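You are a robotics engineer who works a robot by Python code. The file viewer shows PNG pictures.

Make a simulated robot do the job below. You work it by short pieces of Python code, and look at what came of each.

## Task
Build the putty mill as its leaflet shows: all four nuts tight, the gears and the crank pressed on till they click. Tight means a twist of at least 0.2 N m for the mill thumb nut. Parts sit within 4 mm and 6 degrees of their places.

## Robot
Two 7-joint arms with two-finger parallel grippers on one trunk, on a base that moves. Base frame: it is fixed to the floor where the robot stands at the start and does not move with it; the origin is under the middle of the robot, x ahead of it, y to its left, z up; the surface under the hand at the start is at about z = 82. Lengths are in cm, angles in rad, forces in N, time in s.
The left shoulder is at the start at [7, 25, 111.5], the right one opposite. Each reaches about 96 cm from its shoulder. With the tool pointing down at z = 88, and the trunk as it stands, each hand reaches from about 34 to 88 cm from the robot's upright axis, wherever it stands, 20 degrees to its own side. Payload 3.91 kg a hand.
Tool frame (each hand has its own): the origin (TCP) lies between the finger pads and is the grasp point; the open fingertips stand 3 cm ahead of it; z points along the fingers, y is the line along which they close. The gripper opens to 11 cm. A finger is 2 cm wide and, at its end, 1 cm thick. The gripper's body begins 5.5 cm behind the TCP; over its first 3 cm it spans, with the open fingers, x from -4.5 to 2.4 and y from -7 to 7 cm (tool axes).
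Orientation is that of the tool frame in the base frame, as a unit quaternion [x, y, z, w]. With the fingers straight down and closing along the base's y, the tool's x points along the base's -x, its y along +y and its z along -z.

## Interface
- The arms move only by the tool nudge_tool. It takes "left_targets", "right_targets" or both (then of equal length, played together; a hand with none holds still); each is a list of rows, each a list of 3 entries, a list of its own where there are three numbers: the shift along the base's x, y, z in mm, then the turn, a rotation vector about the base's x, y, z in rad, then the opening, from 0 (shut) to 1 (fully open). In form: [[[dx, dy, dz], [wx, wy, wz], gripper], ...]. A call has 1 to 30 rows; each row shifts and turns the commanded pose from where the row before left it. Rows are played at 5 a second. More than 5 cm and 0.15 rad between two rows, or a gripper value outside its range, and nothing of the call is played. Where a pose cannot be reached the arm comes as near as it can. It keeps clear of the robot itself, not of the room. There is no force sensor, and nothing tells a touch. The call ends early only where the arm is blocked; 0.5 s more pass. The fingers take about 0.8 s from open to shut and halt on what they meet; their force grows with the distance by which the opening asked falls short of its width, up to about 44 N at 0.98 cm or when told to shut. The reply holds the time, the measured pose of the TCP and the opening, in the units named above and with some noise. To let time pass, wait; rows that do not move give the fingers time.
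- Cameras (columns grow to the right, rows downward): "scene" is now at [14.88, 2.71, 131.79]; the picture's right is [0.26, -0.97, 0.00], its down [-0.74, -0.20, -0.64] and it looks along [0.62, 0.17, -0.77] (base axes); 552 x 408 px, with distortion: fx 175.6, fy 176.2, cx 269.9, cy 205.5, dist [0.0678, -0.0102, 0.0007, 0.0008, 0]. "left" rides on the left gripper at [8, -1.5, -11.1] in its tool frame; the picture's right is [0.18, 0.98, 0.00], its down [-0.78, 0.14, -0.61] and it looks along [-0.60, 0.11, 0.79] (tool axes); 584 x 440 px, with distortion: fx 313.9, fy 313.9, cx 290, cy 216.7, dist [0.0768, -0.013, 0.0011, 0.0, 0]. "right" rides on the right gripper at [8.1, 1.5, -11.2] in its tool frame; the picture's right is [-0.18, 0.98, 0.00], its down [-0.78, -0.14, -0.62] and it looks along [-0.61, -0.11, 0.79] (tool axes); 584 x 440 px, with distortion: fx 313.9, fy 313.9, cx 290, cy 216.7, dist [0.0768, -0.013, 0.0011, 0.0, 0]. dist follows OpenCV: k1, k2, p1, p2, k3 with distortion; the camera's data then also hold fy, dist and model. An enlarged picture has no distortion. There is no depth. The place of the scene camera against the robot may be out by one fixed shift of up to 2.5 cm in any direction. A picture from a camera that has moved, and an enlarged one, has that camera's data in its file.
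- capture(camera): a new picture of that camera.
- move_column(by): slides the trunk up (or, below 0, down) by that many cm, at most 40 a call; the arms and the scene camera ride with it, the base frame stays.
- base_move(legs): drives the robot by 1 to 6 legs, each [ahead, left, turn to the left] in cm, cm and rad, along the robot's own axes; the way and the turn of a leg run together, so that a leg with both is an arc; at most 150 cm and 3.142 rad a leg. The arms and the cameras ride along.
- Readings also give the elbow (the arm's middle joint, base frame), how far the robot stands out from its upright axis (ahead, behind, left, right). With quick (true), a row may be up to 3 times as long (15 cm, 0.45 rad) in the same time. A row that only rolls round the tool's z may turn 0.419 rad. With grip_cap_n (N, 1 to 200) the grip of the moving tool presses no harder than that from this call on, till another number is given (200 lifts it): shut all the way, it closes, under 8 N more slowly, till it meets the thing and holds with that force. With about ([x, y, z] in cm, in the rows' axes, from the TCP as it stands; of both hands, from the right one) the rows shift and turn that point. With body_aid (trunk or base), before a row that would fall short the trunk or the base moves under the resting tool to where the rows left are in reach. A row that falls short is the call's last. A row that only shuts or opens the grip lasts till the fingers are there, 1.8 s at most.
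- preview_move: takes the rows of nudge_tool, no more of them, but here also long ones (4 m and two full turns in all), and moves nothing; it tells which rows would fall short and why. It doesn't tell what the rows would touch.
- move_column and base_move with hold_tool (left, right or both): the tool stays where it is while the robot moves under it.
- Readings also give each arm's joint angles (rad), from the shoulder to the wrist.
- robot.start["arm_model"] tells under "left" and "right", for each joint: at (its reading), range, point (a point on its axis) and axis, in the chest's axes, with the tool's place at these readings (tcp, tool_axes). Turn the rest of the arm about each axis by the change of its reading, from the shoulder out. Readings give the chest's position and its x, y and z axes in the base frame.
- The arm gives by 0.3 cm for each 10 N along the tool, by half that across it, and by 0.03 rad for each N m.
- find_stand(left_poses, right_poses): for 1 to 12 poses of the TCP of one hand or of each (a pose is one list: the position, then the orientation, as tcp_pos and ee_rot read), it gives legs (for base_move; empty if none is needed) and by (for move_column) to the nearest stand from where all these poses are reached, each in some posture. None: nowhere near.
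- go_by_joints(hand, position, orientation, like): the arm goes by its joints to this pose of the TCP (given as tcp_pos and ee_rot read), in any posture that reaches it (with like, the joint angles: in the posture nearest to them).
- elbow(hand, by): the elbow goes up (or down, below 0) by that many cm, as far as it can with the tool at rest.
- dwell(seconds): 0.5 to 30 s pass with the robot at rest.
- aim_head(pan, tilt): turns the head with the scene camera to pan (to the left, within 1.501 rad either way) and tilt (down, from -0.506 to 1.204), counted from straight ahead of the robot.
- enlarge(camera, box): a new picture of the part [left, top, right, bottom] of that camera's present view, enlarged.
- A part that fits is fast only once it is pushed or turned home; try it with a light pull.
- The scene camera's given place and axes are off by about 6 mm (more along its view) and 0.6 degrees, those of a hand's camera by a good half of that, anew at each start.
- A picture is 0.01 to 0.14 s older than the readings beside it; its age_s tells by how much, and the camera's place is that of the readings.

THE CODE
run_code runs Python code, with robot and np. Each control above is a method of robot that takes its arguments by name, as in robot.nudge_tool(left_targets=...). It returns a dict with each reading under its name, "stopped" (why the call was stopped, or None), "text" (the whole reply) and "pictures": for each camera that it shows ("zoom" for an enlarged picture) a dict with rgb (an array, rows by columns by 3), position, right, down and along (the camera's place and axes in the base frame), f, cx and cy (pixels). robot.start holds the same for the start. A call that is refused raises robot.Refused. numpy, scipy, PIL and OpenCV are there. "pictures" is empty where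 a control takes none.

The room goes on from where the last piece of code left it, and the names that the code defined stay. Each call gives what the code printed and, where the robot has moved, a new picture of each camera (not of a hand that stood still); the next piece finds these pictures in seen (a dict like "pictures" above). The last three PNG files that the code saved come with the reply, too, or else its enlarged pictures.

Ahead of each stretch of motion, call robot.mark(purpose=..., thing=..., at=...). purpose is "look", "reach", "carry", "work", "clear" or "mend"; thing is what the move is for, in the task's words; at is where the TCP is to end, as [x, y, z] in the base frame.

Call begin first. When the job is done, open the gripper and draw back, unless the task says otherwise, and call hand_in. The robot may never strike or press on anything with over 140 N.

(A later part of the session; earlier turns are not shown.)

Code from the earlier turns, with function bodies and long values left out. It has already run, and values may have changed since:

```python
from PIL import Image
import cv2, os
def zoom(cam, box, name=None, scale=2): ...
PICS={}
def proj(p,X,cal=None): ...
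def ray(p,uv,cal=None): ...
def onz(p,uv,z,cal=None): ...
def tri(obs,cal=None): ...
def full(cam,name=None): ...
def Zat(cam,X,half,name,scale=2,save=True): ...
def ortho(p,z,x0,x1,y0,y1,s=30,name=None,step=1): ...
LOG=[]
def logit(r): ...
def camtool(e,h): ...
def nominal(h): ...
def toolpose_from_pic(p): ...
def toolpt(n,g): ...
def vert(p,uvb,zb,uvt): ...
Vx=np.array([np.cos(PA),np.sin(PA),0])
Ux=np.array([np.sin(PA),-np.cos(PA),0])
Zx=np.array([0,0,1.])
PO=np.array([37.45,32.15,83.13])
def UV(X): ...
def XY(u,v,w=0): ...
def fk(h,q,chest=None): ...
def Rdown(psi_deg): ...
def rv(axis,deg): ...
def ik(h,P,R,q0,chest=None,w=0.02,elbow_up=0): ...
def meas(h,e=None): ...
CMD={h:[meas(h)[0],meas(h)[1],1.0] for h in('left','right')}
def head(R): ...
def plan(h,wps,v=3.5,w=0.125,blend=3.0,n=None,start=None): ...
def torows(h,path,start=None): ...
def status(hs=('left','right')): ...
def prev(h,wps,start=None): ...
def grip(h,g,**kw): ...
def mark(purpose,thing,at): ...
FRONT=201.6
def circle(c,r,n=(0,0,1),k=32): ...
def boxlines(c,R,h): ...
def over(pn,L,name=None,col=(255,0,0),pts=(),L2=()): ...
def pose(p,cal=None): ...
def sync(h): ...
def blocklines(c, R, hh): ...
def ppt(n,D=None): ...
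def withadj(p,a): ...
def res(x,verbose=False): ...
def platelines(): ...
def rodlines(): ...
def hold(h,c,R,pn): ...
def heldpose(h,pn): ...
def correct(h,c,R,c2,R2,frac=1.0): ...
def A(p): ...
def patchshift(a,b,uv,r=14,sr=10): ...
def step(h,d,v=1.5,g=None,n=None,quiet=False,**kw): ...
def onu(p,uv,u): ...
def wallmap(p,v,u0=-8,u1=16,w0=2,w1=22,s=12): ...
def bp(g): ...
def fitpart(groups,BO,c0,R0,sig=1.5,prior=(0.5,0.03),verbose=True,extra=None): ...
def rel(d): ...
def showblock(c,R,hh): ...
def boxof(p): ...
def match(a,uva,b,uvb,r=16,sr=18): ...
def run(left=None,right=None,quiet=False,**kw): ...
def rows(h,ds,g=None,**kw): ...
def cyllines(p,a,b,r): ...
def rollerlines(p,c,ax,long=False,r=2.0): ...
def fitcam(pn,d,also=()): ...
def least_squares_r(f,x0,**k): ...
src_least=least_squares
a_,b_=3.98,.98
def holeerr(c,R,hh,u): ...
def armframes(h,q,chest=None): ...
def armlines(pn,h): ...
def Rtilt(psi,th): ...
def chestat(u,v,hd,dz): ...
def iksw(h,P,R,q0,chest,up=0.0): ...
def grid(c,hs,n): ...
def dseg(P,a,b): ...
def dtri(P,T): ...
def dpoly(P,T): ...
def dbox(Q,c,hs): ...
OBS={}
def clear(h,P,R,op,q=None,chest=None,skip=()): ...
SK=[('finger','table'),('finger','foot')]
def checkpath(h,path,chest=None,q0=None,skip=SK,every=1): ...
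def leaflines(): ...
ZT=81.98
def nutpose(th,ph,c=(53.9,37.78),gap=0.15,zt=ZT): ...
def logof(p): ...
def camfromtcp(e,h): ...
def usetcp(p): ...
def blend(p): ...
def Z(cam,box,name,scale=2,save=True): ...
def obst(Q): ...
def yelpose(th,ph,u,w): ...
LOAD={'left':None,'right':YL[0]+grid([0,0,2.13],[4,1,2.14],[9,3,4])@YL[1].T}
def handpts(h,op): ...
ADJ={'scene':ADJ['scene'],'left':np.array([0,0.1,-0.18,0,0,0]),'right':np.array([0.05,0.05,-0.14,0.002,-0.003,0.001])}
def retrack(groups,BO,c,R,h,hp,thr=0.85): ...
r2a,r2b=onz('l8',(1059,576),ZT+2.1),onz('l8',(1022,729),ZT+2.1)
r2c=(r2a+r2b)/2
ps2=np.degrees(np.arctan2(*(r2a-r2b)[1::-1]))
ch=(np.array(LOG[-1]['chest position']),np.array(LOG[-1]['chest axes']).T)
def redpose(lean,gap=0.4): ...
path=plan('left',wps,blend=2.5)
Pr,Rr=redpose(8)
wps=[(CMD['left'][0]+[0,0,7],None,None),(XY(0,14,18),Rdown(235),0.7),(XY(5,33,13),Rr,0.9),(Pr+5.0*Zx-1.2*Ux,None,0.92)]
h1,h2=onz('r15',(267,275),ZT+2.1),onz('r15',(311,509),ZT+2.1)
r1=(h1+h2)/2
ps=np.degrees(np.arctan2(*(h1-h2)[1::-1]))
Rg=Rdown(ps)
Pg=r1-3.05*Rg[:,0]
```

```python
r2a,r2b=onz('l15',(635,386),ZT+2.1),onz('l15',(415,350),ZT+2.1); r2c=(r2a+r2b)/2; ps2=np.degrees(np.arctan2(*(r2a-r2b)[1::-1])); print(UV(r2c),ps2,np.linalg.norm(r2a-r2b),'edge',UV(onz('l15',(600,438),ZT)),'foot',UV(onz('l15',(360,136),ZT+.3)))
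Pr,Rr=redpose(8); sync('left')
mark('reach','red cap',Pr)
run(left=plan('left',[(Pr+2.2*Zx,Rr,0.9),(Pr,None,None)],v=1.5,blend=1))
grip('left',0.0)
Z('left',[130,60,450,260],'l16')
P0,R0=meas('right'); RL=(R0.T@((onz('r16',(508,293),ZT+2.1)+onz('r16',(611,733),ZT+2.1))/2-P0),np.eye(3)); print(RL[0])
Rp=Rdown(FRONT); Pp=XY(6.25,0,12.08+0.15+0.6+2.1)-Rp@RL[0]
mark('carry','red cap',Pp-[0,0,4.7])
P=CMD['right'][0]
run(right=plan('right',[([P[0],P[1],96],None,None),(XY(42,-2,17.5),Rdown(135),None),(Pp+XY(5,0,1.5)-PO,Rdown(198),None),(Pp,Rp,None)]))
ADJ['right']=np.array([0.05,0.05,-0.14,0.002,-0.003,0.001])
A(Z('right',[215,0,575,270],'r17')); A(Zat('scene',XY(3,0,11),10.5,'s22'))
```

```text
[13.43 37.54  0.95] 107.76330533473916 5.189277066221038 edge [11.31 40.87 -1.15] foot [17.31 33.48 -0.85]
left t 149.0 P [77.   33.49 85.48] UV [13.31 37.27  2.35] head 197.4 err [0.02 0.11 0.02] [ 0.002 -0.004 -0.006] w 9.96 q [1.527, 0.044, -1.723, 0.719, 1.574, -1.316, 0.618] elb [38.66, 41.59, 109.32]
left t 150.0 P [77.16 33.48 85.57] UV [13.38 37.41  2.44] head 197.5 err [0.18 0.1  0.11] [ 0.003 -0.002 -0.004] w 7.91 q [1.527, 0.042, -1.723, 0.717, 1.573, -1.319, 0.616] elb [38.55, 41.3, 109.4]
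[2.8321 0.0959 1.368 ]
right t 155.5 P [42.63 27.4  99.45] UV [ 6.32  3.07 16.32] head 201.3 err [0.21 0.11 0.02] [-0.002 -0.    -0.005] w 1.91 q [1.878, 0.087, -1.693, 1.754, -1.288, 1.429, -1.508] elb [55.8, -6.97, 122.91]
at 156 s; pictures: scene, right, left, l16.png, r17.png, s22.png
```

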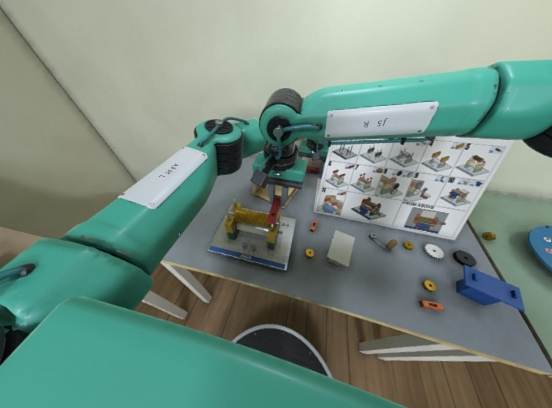

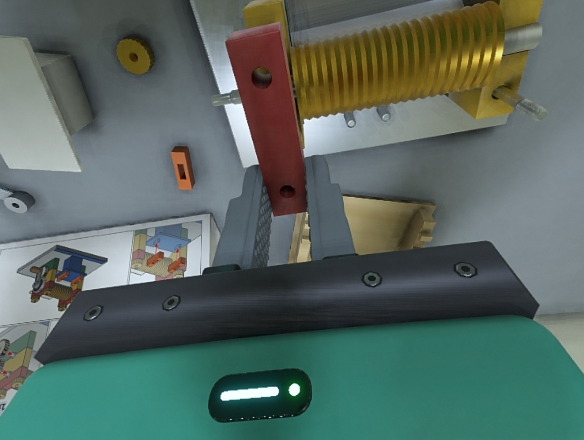

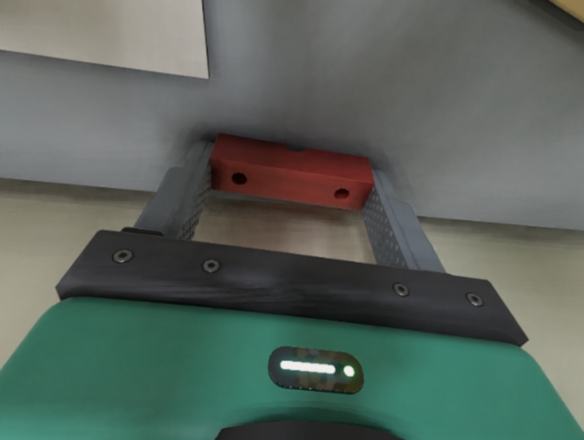

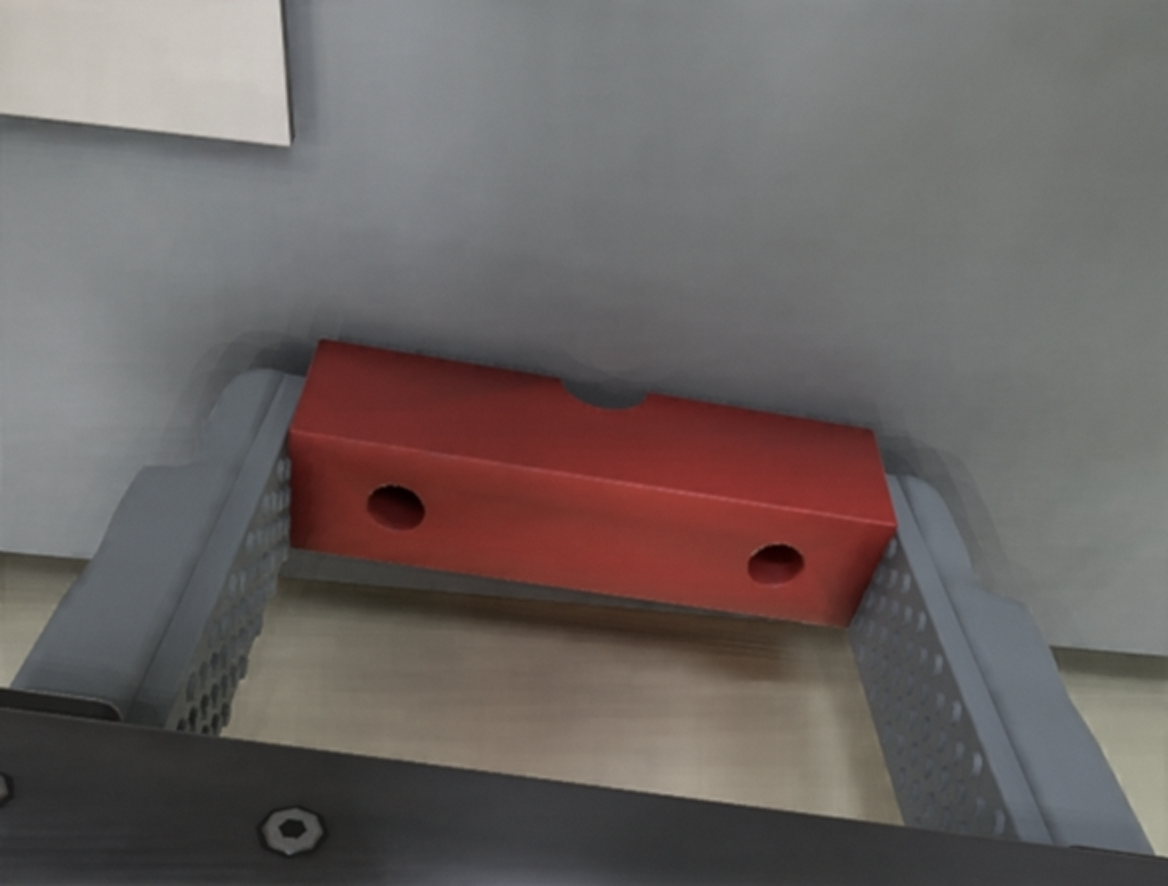

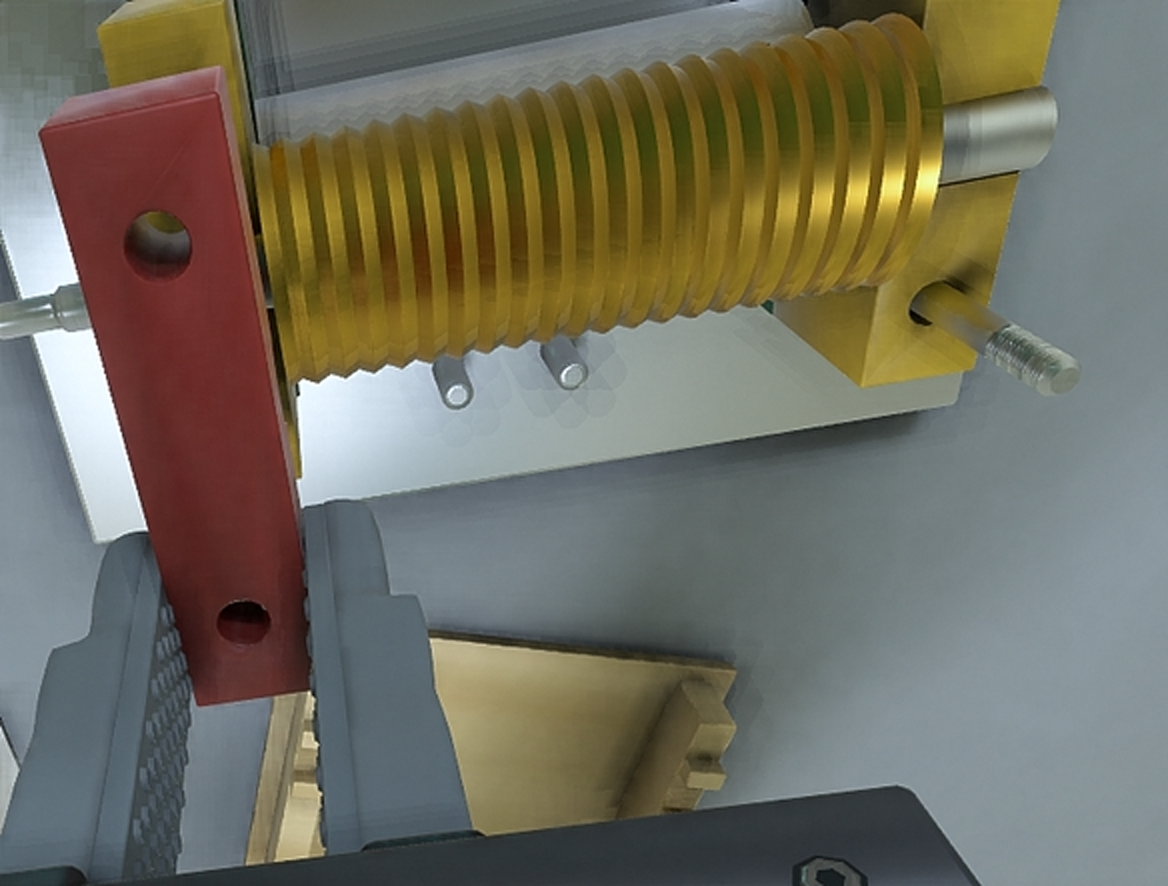

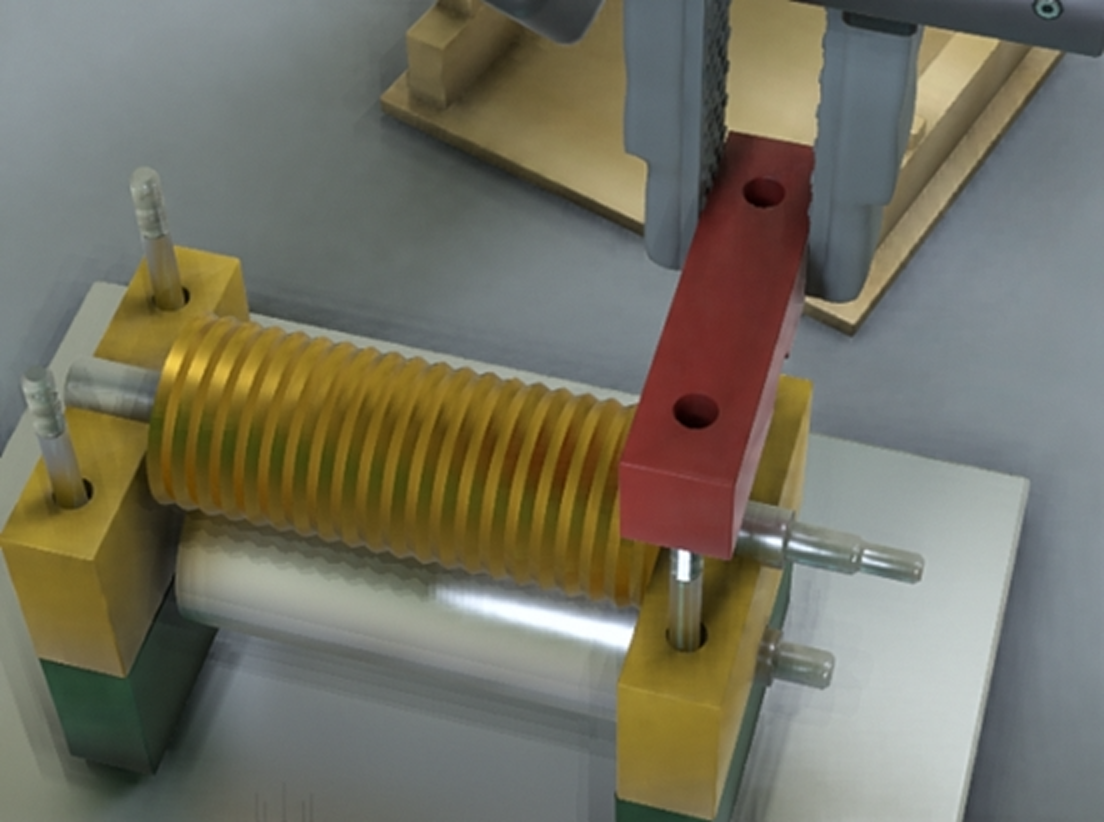

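```python
least_squares=least_squares_r; HR=2.1
GR=[{'r17':{'tBL':(1064,378),'pBR':(456,396),'pBL':(572,376),'cBR':(94,542),'cBL':(957,403)}},{'s22':{'tBL':(145,176),'tFL':(36,376),'cBR':(1028,480),'cBL':(94,283)}}]
BO={'r17':[((2.6,0,0),(158,244)),((-2.6,0,0),(244,622)),((a_,-b_,0),(39,133)),((a_,b_,0),(216,93)),((a_,b_,HR),(221,67)),((a_,-b_,HR),(68,100)),((-a_,-b_,0),(197,706))],
's22':[((2.6,0,0),(696,411)),((-2.6,0,0),(764,192)),((a_,b_,0),(621,462)),((a_,-b_,0),(735,485)),((a_,b_,HR),(622,537)),((a_,-b_,HR),(731,559)),((-a_,b_,0),(730,132))]}
P0,R0=meas('right'); c,R=fitpart(GR,BO,P0+R0@RL[0],R0); showblock(c,R,HR)
```

```text
s22 cBL [ 2.6 -0.7]
cost 17.8 adj [[0.212, 0.146, -0.172, -0.002, 0.002, 0.001], [0.028, -0.009, -0.204, 0.002, 0.001, 0.0]] sd [0.024 0.029 0.04  0.007 0.005 0.002]
holes [array([ 6.22, -2.16, 12.55]), array([ 6.2 ,  3.04, 12.55])] head 201.89 down [ 0.005  0.001 -1.   ]
at 156 s; pictures: none, as the robot has not moved
```

```python
rows('right',[-0.3*Vx,-0.15*Vx-0.1*Zx])
GR,BO,c,R,hp=retrack(GR,BO,c,R,'right','r17'); showblock(c,R,HR)
e=holeerr(c,R,HR,6.2); print(e)
if np.hypot(e[0],e[1])<0.15:
    a=full('right')
    rows('right',[-0.8*(e[0]*Ux+e[1]*Vx)-0.15*Zx,-0.3*Zx,-0.4*Zx,-0.45*Zx])
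    b=full('right'); sh=patchshift(a,b,(230,42),9),patchshift(a,b,(277,212),7); print(sh)
    err=meas('right')[0][2]-CMD['right'][0][2]
    if max(abs(sh[0][0]).max(),abs(sh[1][0]).max())<0.7 and err<0.3:
        step('right',-(e[2]-1.3-8.1-0.3)*Zx,v=1.2)
A(Zat('scene',XY(3,0,10),9,'s23'))
```

```text
right t 156.1 P [42.13 27.34 99.33] UV [ 6.2   2.58 16.2 ] head 201.4 err [0.13 0.21 0.  ] [-0.004 -0.003 -0.003] w 1.91 q [1.88, 0.087, -1.691, 1.766, -1.288, 1.428, -1.496] elb [55.5, -6.79, 123.35]
lost [('s22', (3.98, 0.98, 0)), ('s22', (3.98, 0.98, 2.1)), ('s22', (3.98, -0.98, 2.1))]
holes [array([ 6.18, -2.54, 12.43]), array([ 6.15,  2.66, 12.47])] head 201.94 down [ 0.002  0.008 -1.   ]
[-0.04  0.06 12.45]
right t 157.1 P [42.1  27.18 98.98] UV [ 6.33  2.49 15.85] head 201.4 err [0.13 0.1  0.95] [-0.     0.002 -0.003] w 1.91 q [1.869, 0.086, -1.695, 1.766, -1.295, 1.422, -1.496] elb [55.51, -6.54, 122.82]
((array([-0.  ,  0.17], dtype=float32), 0.99), (array([0.03, 0.02], dtype=float32), 1.0))
at 157 s; pictures: scene, right, s23.png
```

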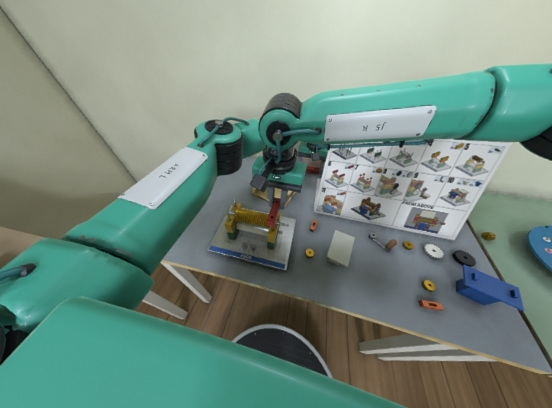

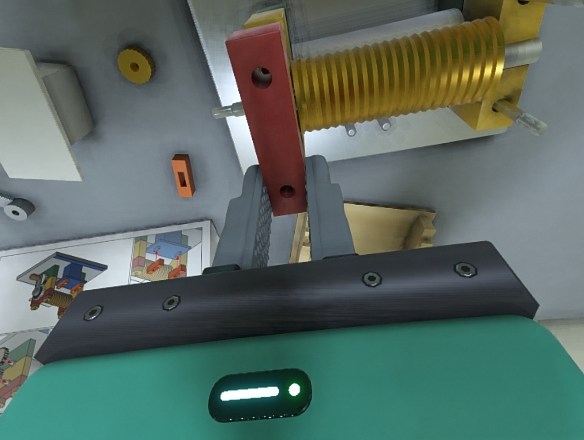

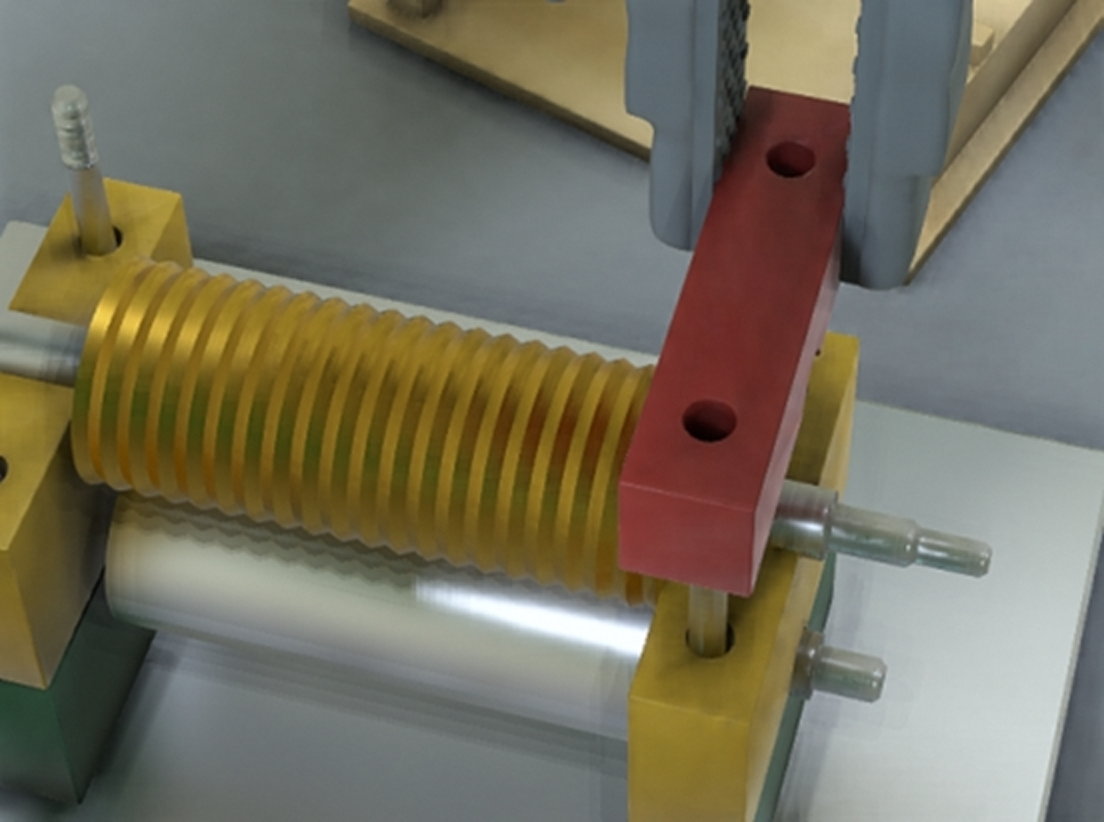

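```python
A(Z('right',[215,0,575,270],'r18')); A(Zat('scene',XY(3,0,11),10.5,'s24')); A(Z('right',[225,45,325,220],'r19',save=False))
p=PICS['r19']; Z('right',[235,50,295,105],'r20',save=False); Z('right',[260,165,320,220],'r21',save=False)
Image.fromarray(np.hstack([cv2.resize(PICS[k]['rgb'],None,fx=.5,fy=.5) for k in('r20','r21')])).save('holes.png')
mark('mend','red cap',CMD['right'][0]+[0,0,1.2])
rows('right',[0.7*Zx,0.5*Zx])
```

```text
right t 157.8 P [42.06 27.16 99.35] UV [ 6.34  2.45 16.22] head 201.4 err [0.09 0.08 0.12] [-0.004 -0.003 -0.003] w 1.91 q [1.876, 0.087, -1.689, 1.772, -1.29, 1.429, -1.489] elb [55.88, -7.04, 123.23]
at 158 s; pictures: scene, right, r18.png, s24.png, holes.png
```

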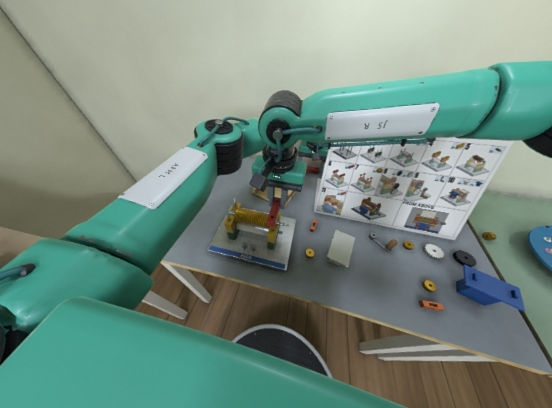

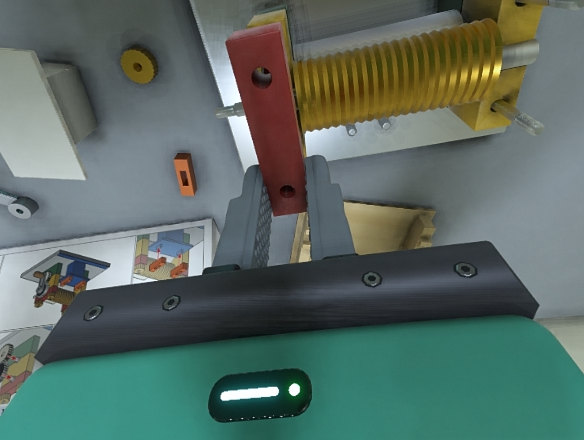

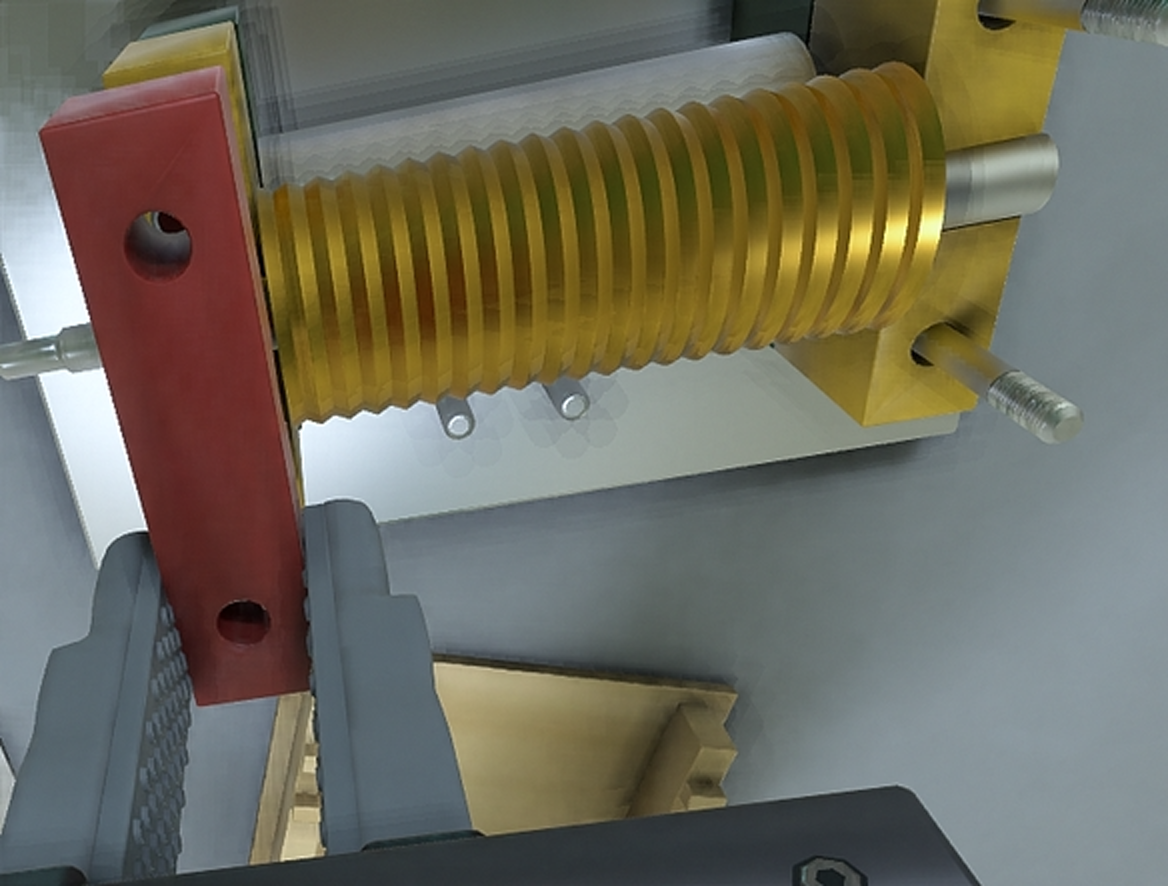

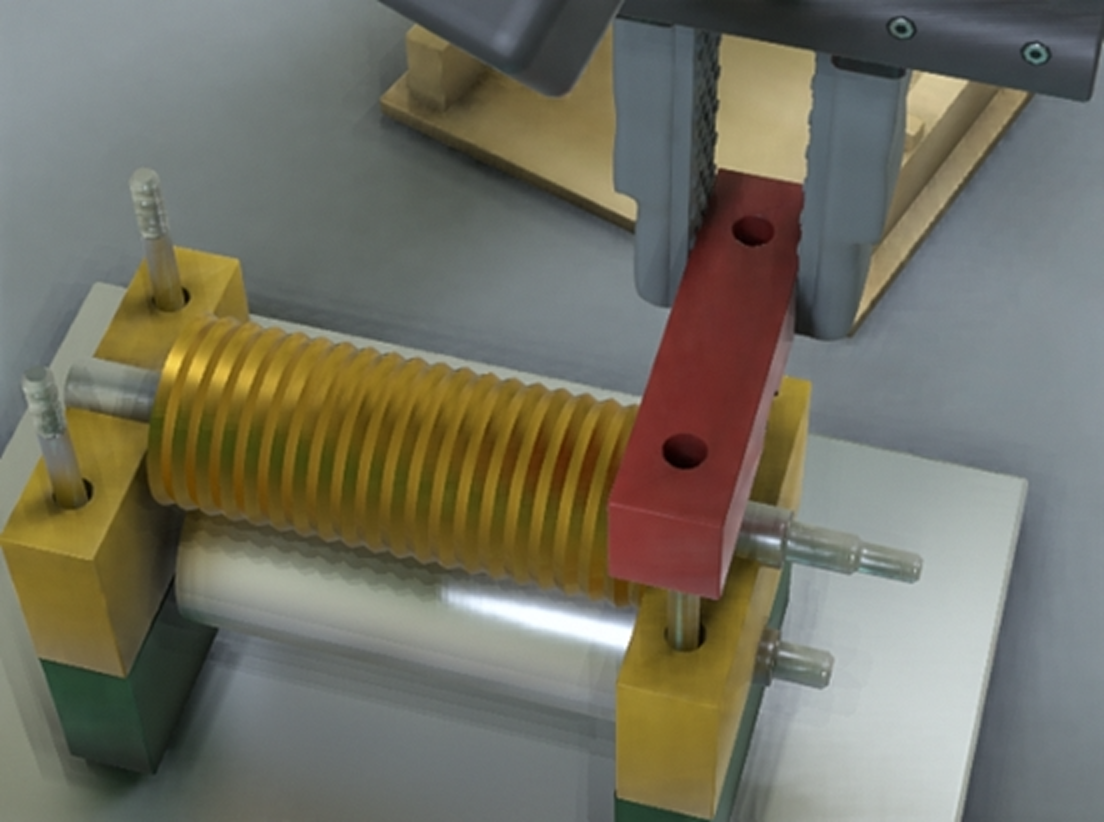

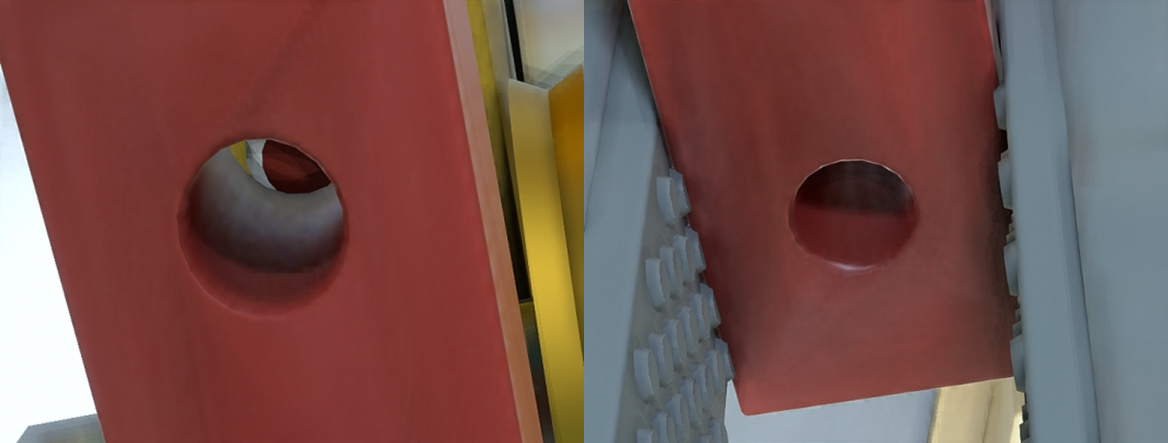

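```python
GRc=[{'r18':{'tBL':(1067,428),'pBR':(458,426),'pBL':(574,406),'cBL':(958,434)},'r20':{}},{'s24':{'tBL':(146,178),'tFL':(36,378),'cBR':(1027,481),'cBL':(96,285)}}]
BOc={'r18':BO[hp],'s24':[((2.6,0,0),(685,451)),((-2.6,0,0),(753,231)),((a_,b_,0),(609,502)),((a_,-b_,0),(724,525)),((a_,b_,HR),(611,577)),((a_,-b_,HR),(720,598)),((-a_,b_,0),(719,170))]}
c2,R2=fitpart(GRc,BOc,c-0.35*Zx,R); showblock(c2,R2,HR)
over('r20',blocklines(c2,R2,HR)+[circle(c2+R2@[2.6,0,HR],.39),circle(c2+R2@[2.6,0,0],.39)],L2=[circle(ppt('tFR'),.19),circle(ppt('tFR')-.11*Zx,.3)])
over('s24',blocklines(c2,R2,HR),L2=platelines()+[circle(XY(6.2,-2.6,w),.3) for w in(8.1,9,10)]+[circle(XY(-6.2,v,8.1),.3) for v in(-2.6,2.6)])
```

```text
cost 10.8 adj [[0.22, 0.226, -0.229, -0.005, 0.002, 0.002], [-0.014, 0.091, -0.241, 0.001, -0.0, -0.001]] sd [0.028 0.03  0.047 0.007 0.005 0.002]
holes [array([ 6.15, -2.7 , 12.09]), array([ 6.11,  2.5 , 12.07])] head 201.98 down [ 0.007 -0.004 -1.   ]
at 158 s; pictures: r20.png, s24.png
```

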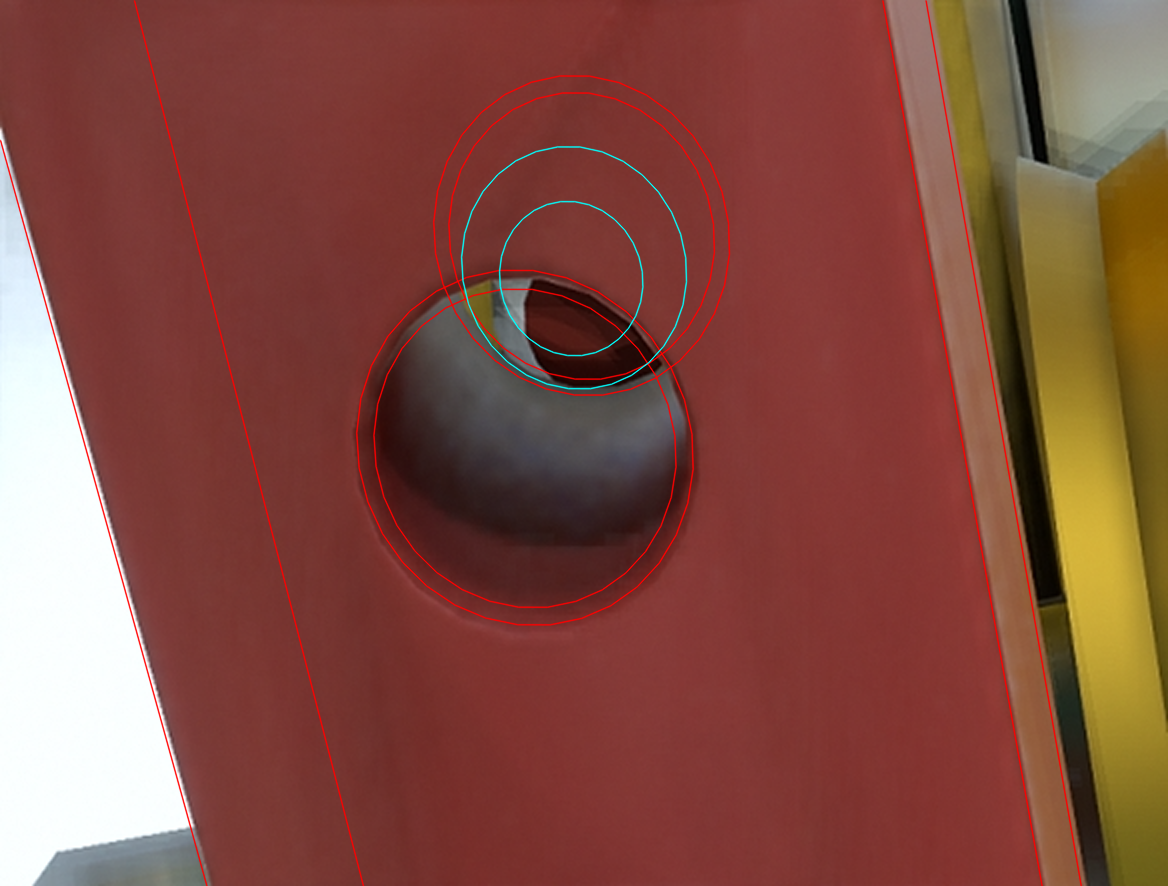

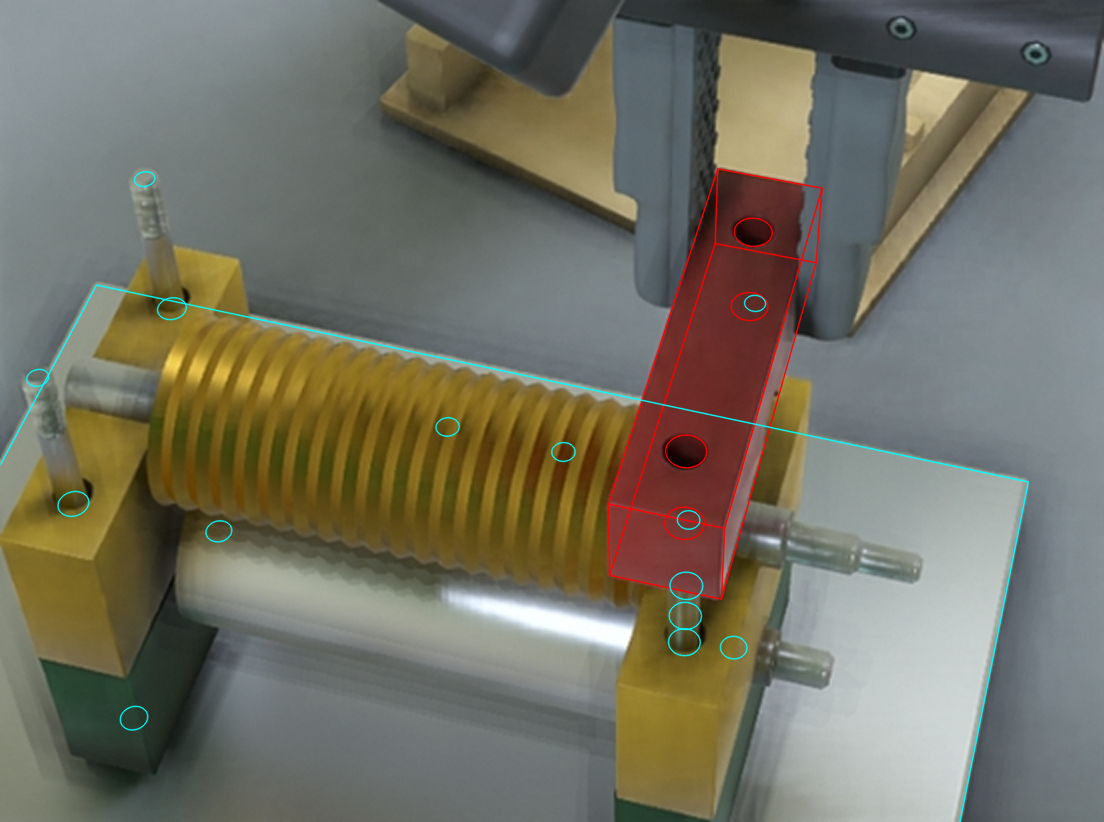

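```python
GRc[0]['r20']={'tFR':(598,320)}; BOc['r20']=[((2.6,0,0),(526,452)),((2.6,0,HR),(583,232))]
c2,R2=fitpart(GRc,BOc,c2,R2); showblock(c2,R2,HR)
rows('right',[0.17*Vx,0.1*Vx-0.1*Zx])
g_=[{'r18':GRc[0]['r18'],'r20':{}},GRc[1]]
GR,BO,c,R,hp=retrack(g_,BOc,c2,R2,'right','r18'); showblock(c,R,HR)
pn=list(GR[0])[1]; over(pn,[circle(c+R@[2.6,0,HR],.39),circle(c+R@[2.6,0,0],.39)],'holes',L2=[circle(ppt('tFR'),.19)])
```

```text
r18 pBR [3.  0.8]
  r18 (2.6, 0, 0) [-0.1  3. ]
cost 19.5 adj [[0.102, 0.127, -0.149, -0.003, 0.001, -0.003], [-0.072, 0.074, -0.259, 0.002, -0.001, -0.002]] sd [0.01  0.007 0.032 0.003 0.003 0.002]
holes [array([ 6.17, -2.85, 12.24]), array([ 6.15,  2.35, 12.2 ])] head 201.80 down [ 0.003 -0.008 -1.   ]
right t 158.5 P [42.24 27.23 99.25] UV [ 6.34  2.64 16.12] head 201.3 err [0.02 0.05 0.12] [-0.004 -0.001 -0.005] w 1.91 q [1.874, 0.087, -1.689, 1.766, -1.292, 1.429, -1.496] elb [56.0, -6.85, 123.26]
lost [('s24', (3.98, 0.98, 2.1))]
holes [array([ 6.18, -2.58, 12.33]), array([ 6.16,  2.62, 12.3 ])] head 201.84 down [ 0.006 -0.007 -1.   ]
at 159 s; pictures: scene, holes.png
```

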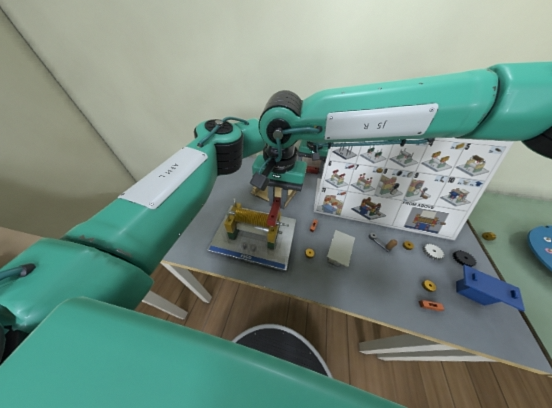

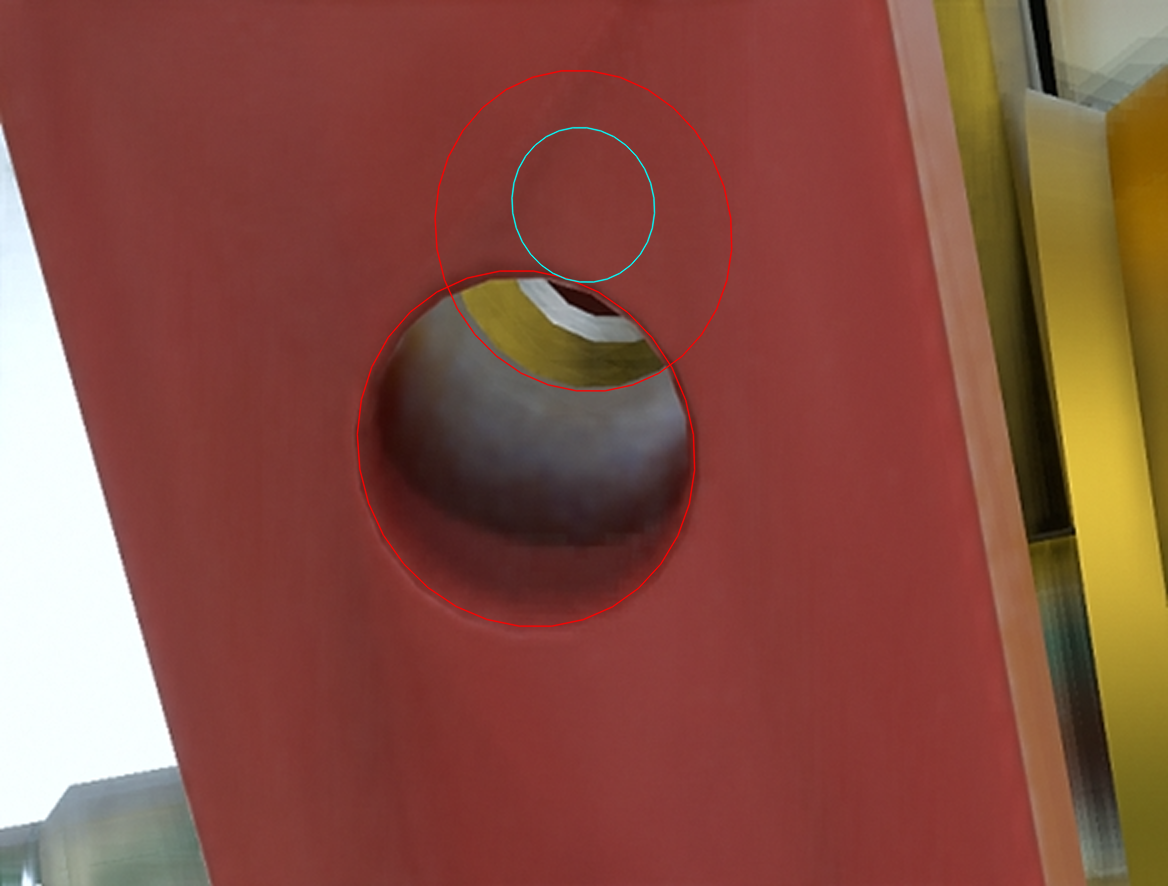

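```python
mark('carry','red cap',CMD['right'][0]-[0,0,3.8])
z0=meas('right')[0][2]
rows('right',[0.08*Vx-0.05*Ux-0.1*Zx,-0.25*Zx,-0.35*Zx])
drop=z0-meas('right')[0][2]; print('drop',drop)
if drop>0.5:
    step('right',-(12.3-0.7-8.3-0.3)*Zx,v=1.1)
A(Zat('scene',XY(3,0,10),9,'s23'))
```

```text
right t 159.4 P [42.19 27.22 98.53] UV [ 6.33  2.59 15.4 ] head 201.4 err [-0.09 -0.03  0.1 ] [-0.004 -0.001 -0.003] w 1.91 q [1.864, 0.086, -1.698, 1.766, -1.304, 1.422, -1.496] elb [55.76, -6.73, 122.72]
drop 0.7199999999999989
right t 160.9 P [42.28 27.29 95.36] UV [ 6.3   2.7  12.23] head 201.5 err [ 0.    0.04 -0.07] [-0.004  0.001 -0.003] w 1.91 q [1.822, 0.08, -1.735, 1.773, -1.351, 1.386, -1.485] elb [56.41, -6.21, 120.68]
at 161 s; pictures: scene, right, s23.png
```

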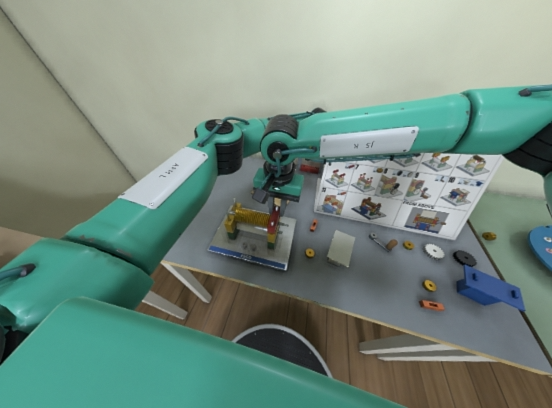

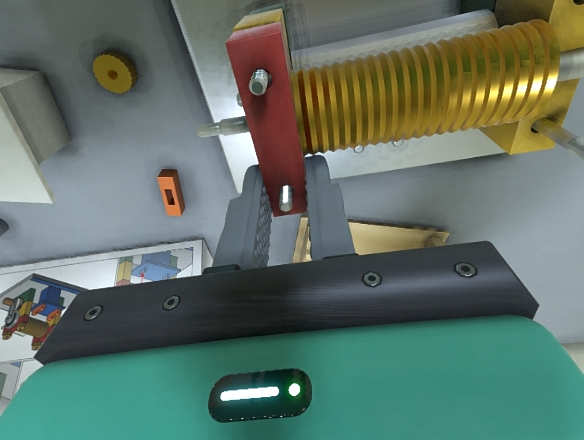

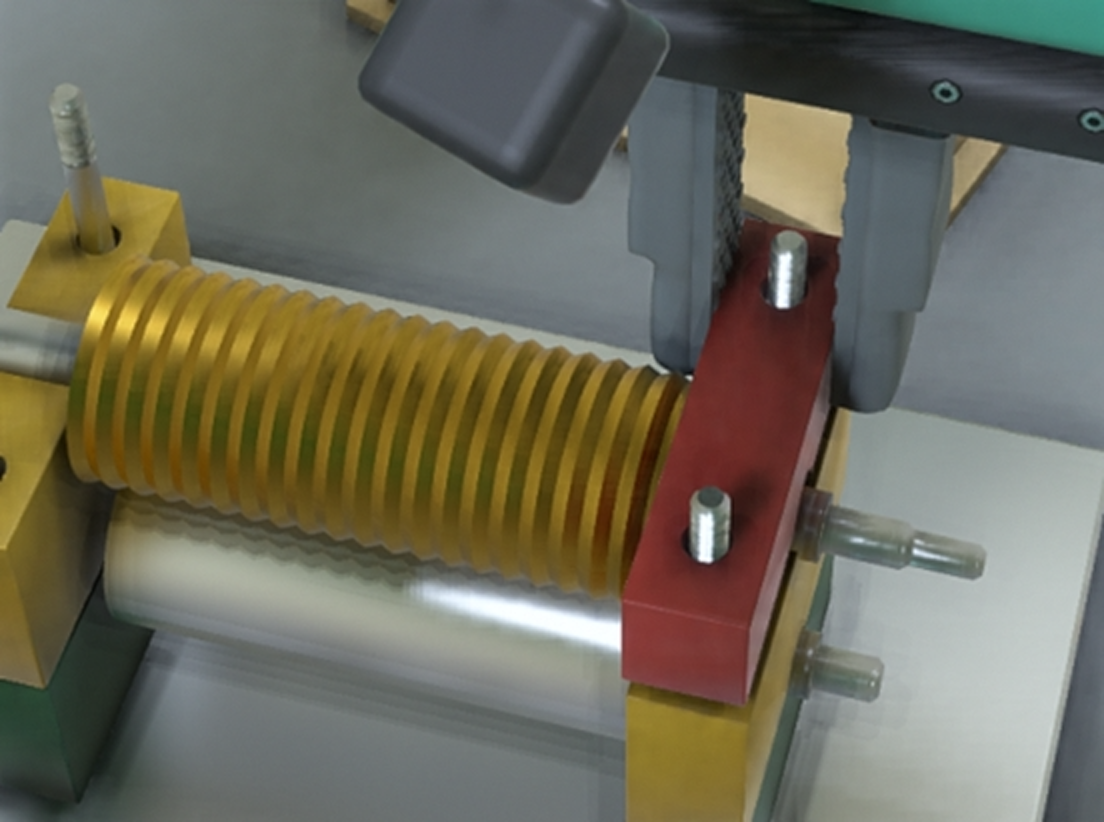

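```python
least_squares=src_least
mark('clear','red cap',CMD['right'][0]+[0,0,6])
grip('right',0.31,quiet=True)
HN=1.08
n1=onz('s_m',(190,503),ZT+HN); n1b=onz('r18',(0,0),ZT) if False else None; print('nut1',UV(n1),UV(onz('l10',(423,321),ZT+HN)))
run(right=plan('right',[(CMD['right'][0]+[0,0,5],None,None),(np.r_[n1[:2],100],Rdown(205),0.38),(np.r_[n1[:2],90.5],None,None)],blend=2))
Z('right',[190,40,400,200],'r22')
P0,R0=meas('left'); ra,rb=onz('l16',(776,564),ZT+HR),onz('l16',(396,507),ZT+HR); psr=np.degrees(np.arctan2(*(ra-rb)[1::-1])); print(np.linalg.norm(ra-rb),psr)
RL2=(R0.T@((ra+rb)/2-P0),R0.T@Rdown(psr)); LOAD['left']=RL2[0]+grid([0,0,1.05],[4,1,1.05],[9,3,3])@RL2[1].T
Rp=Rdown(21.6)@RL2[1].T; Pp=XY(-6.2,0,12.08+0.15+0.6+2.1)-Rp@RL2[0]; print(head(Rp),UV(Pp))
wps=[(P0+3*Zx,None,None),(XY(6,35,12),None,None),(XY(-3,20,18),Rtilt(150,-8),None),(Pp+1.5*Zx+3*Vx,Rp,None),(Pp,None,None)]
path=plan('left',wps,blend=2); checkpath('left',path,skip=SK+[('load','table')]); print(prev('left',wps))
```

```text
nut1 [17.87 -2.02 -0.07] [17.65 -1.76 -0.07]
right t 163.8 P [42.38 14.82 90.46] UV [17.93 -1.8   7.33] head 205.0 err [ 0.23  0.03 -0.04] [-0.002  0.002 -0.001] w 4.07 q [1.778, 0.354, -1.824, 2.133, -1.499, 1.319, -1.456] elb [59.01, -16.89, 118.94]
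5.175318468842358 107.58308527000925
111.54126947729242 [-6.24  0.08 16.38]
worst [((0.53, 'load', 'mill'), 18, np.float64(0.0), [1.73, 1.08, -1.54, 2.27, 1.79, -1.52, -0.37]), ((1.08, 'body', 'wall'), 0, np.float64(0.0), [1.5, 0.05, -1.6, 0.72, 1.47, -1.38, 0.62]), ((1.13, 'load', 'mill'), 17, np.float64(0.0), [1.74, 1.06, -1.54, 2.23, 1.8, -1.53, -0.39])] max ik err 0.0 end q [1.73, 1.08, -1.54, 2.27, 1.79, -1.52, -0.37]
every row is in reach
at 164 s; pictures: scene, right, r22.png
```

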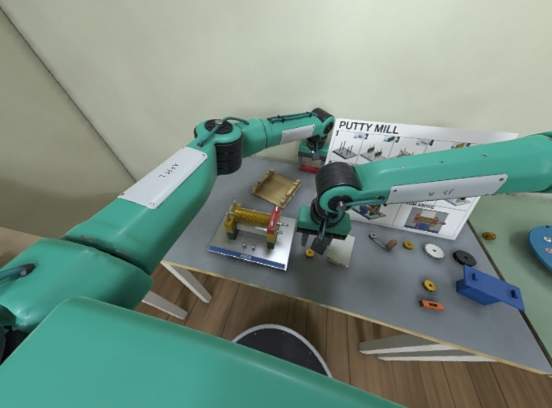

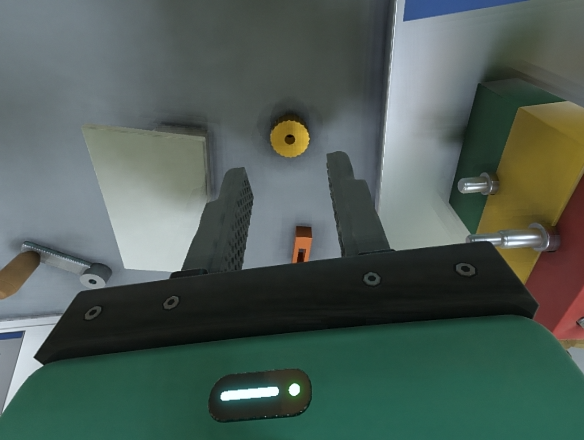

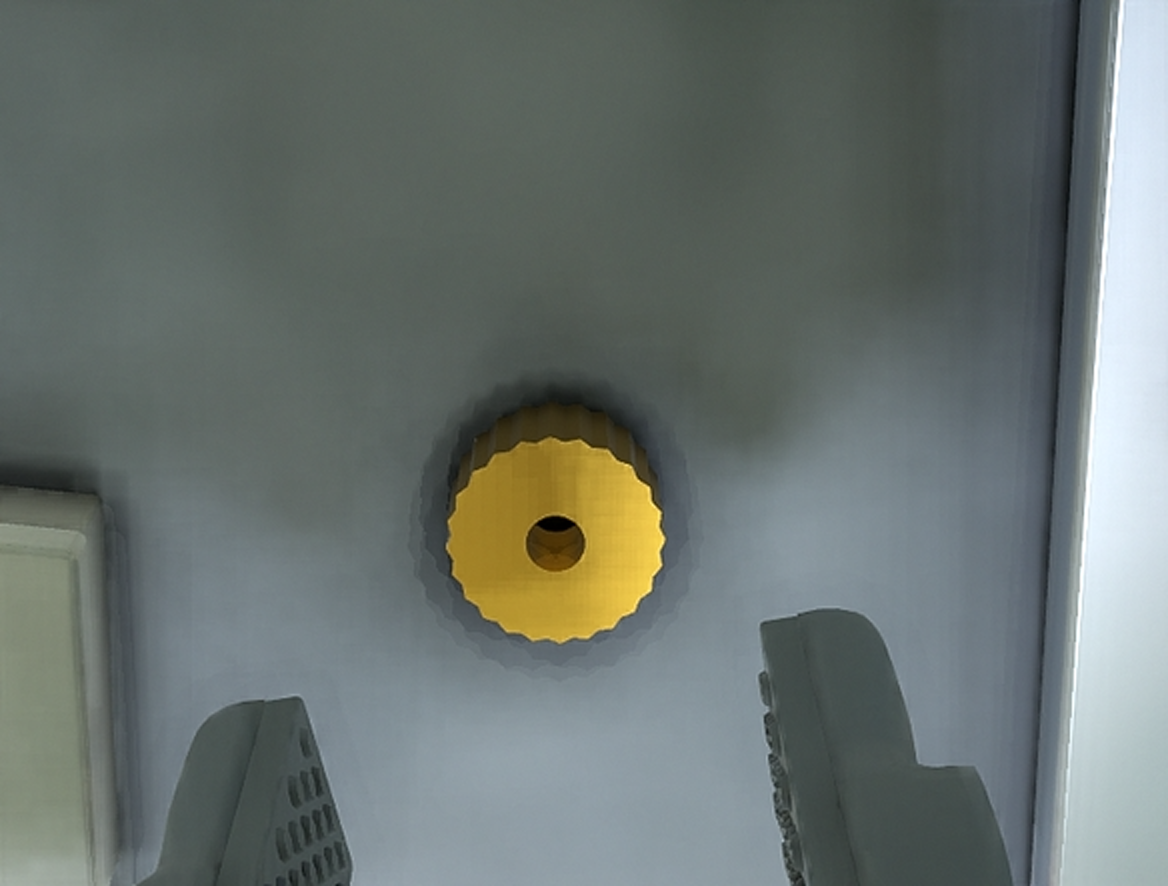

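```python
Z('right',[430,150,580,265],'r_shafts',save=False)
mark('carry','red cap',Pp-[0,0,4.4])
a=full('left')
run(left=path)
b=full('left'); print(patchshift(a,b,(240,178),9),patchshift(a,b,(342,193),9))
ADJ['left']=np.array([0,0.05,-0.15,0,0,0.002])
A(Z('left',[110,0,470,270],'l17')); A(Zat('scene',XY(-2,0,11),10.5,'s25'))
```

```text
left t 168.7 P [35.19 38.02 99.71] UV [-6.29  0.06 16.58] head 111.3 err [-0.03  0.04  0.2 ] [-0.007 -0.    -0.005] w 7.91 q [1.747, 1.073, -1.545, 2.274, 1.803, -1.517, -0.37] elb [7.7, 66.46, 115.18]
(array([-0.01,  0.38], dtype=float32), 0.96) (array([-0.26, -0.03], dtype=float32), 0.93)
at 169 s; pictures: scene, left, l17.png, s25.png
```

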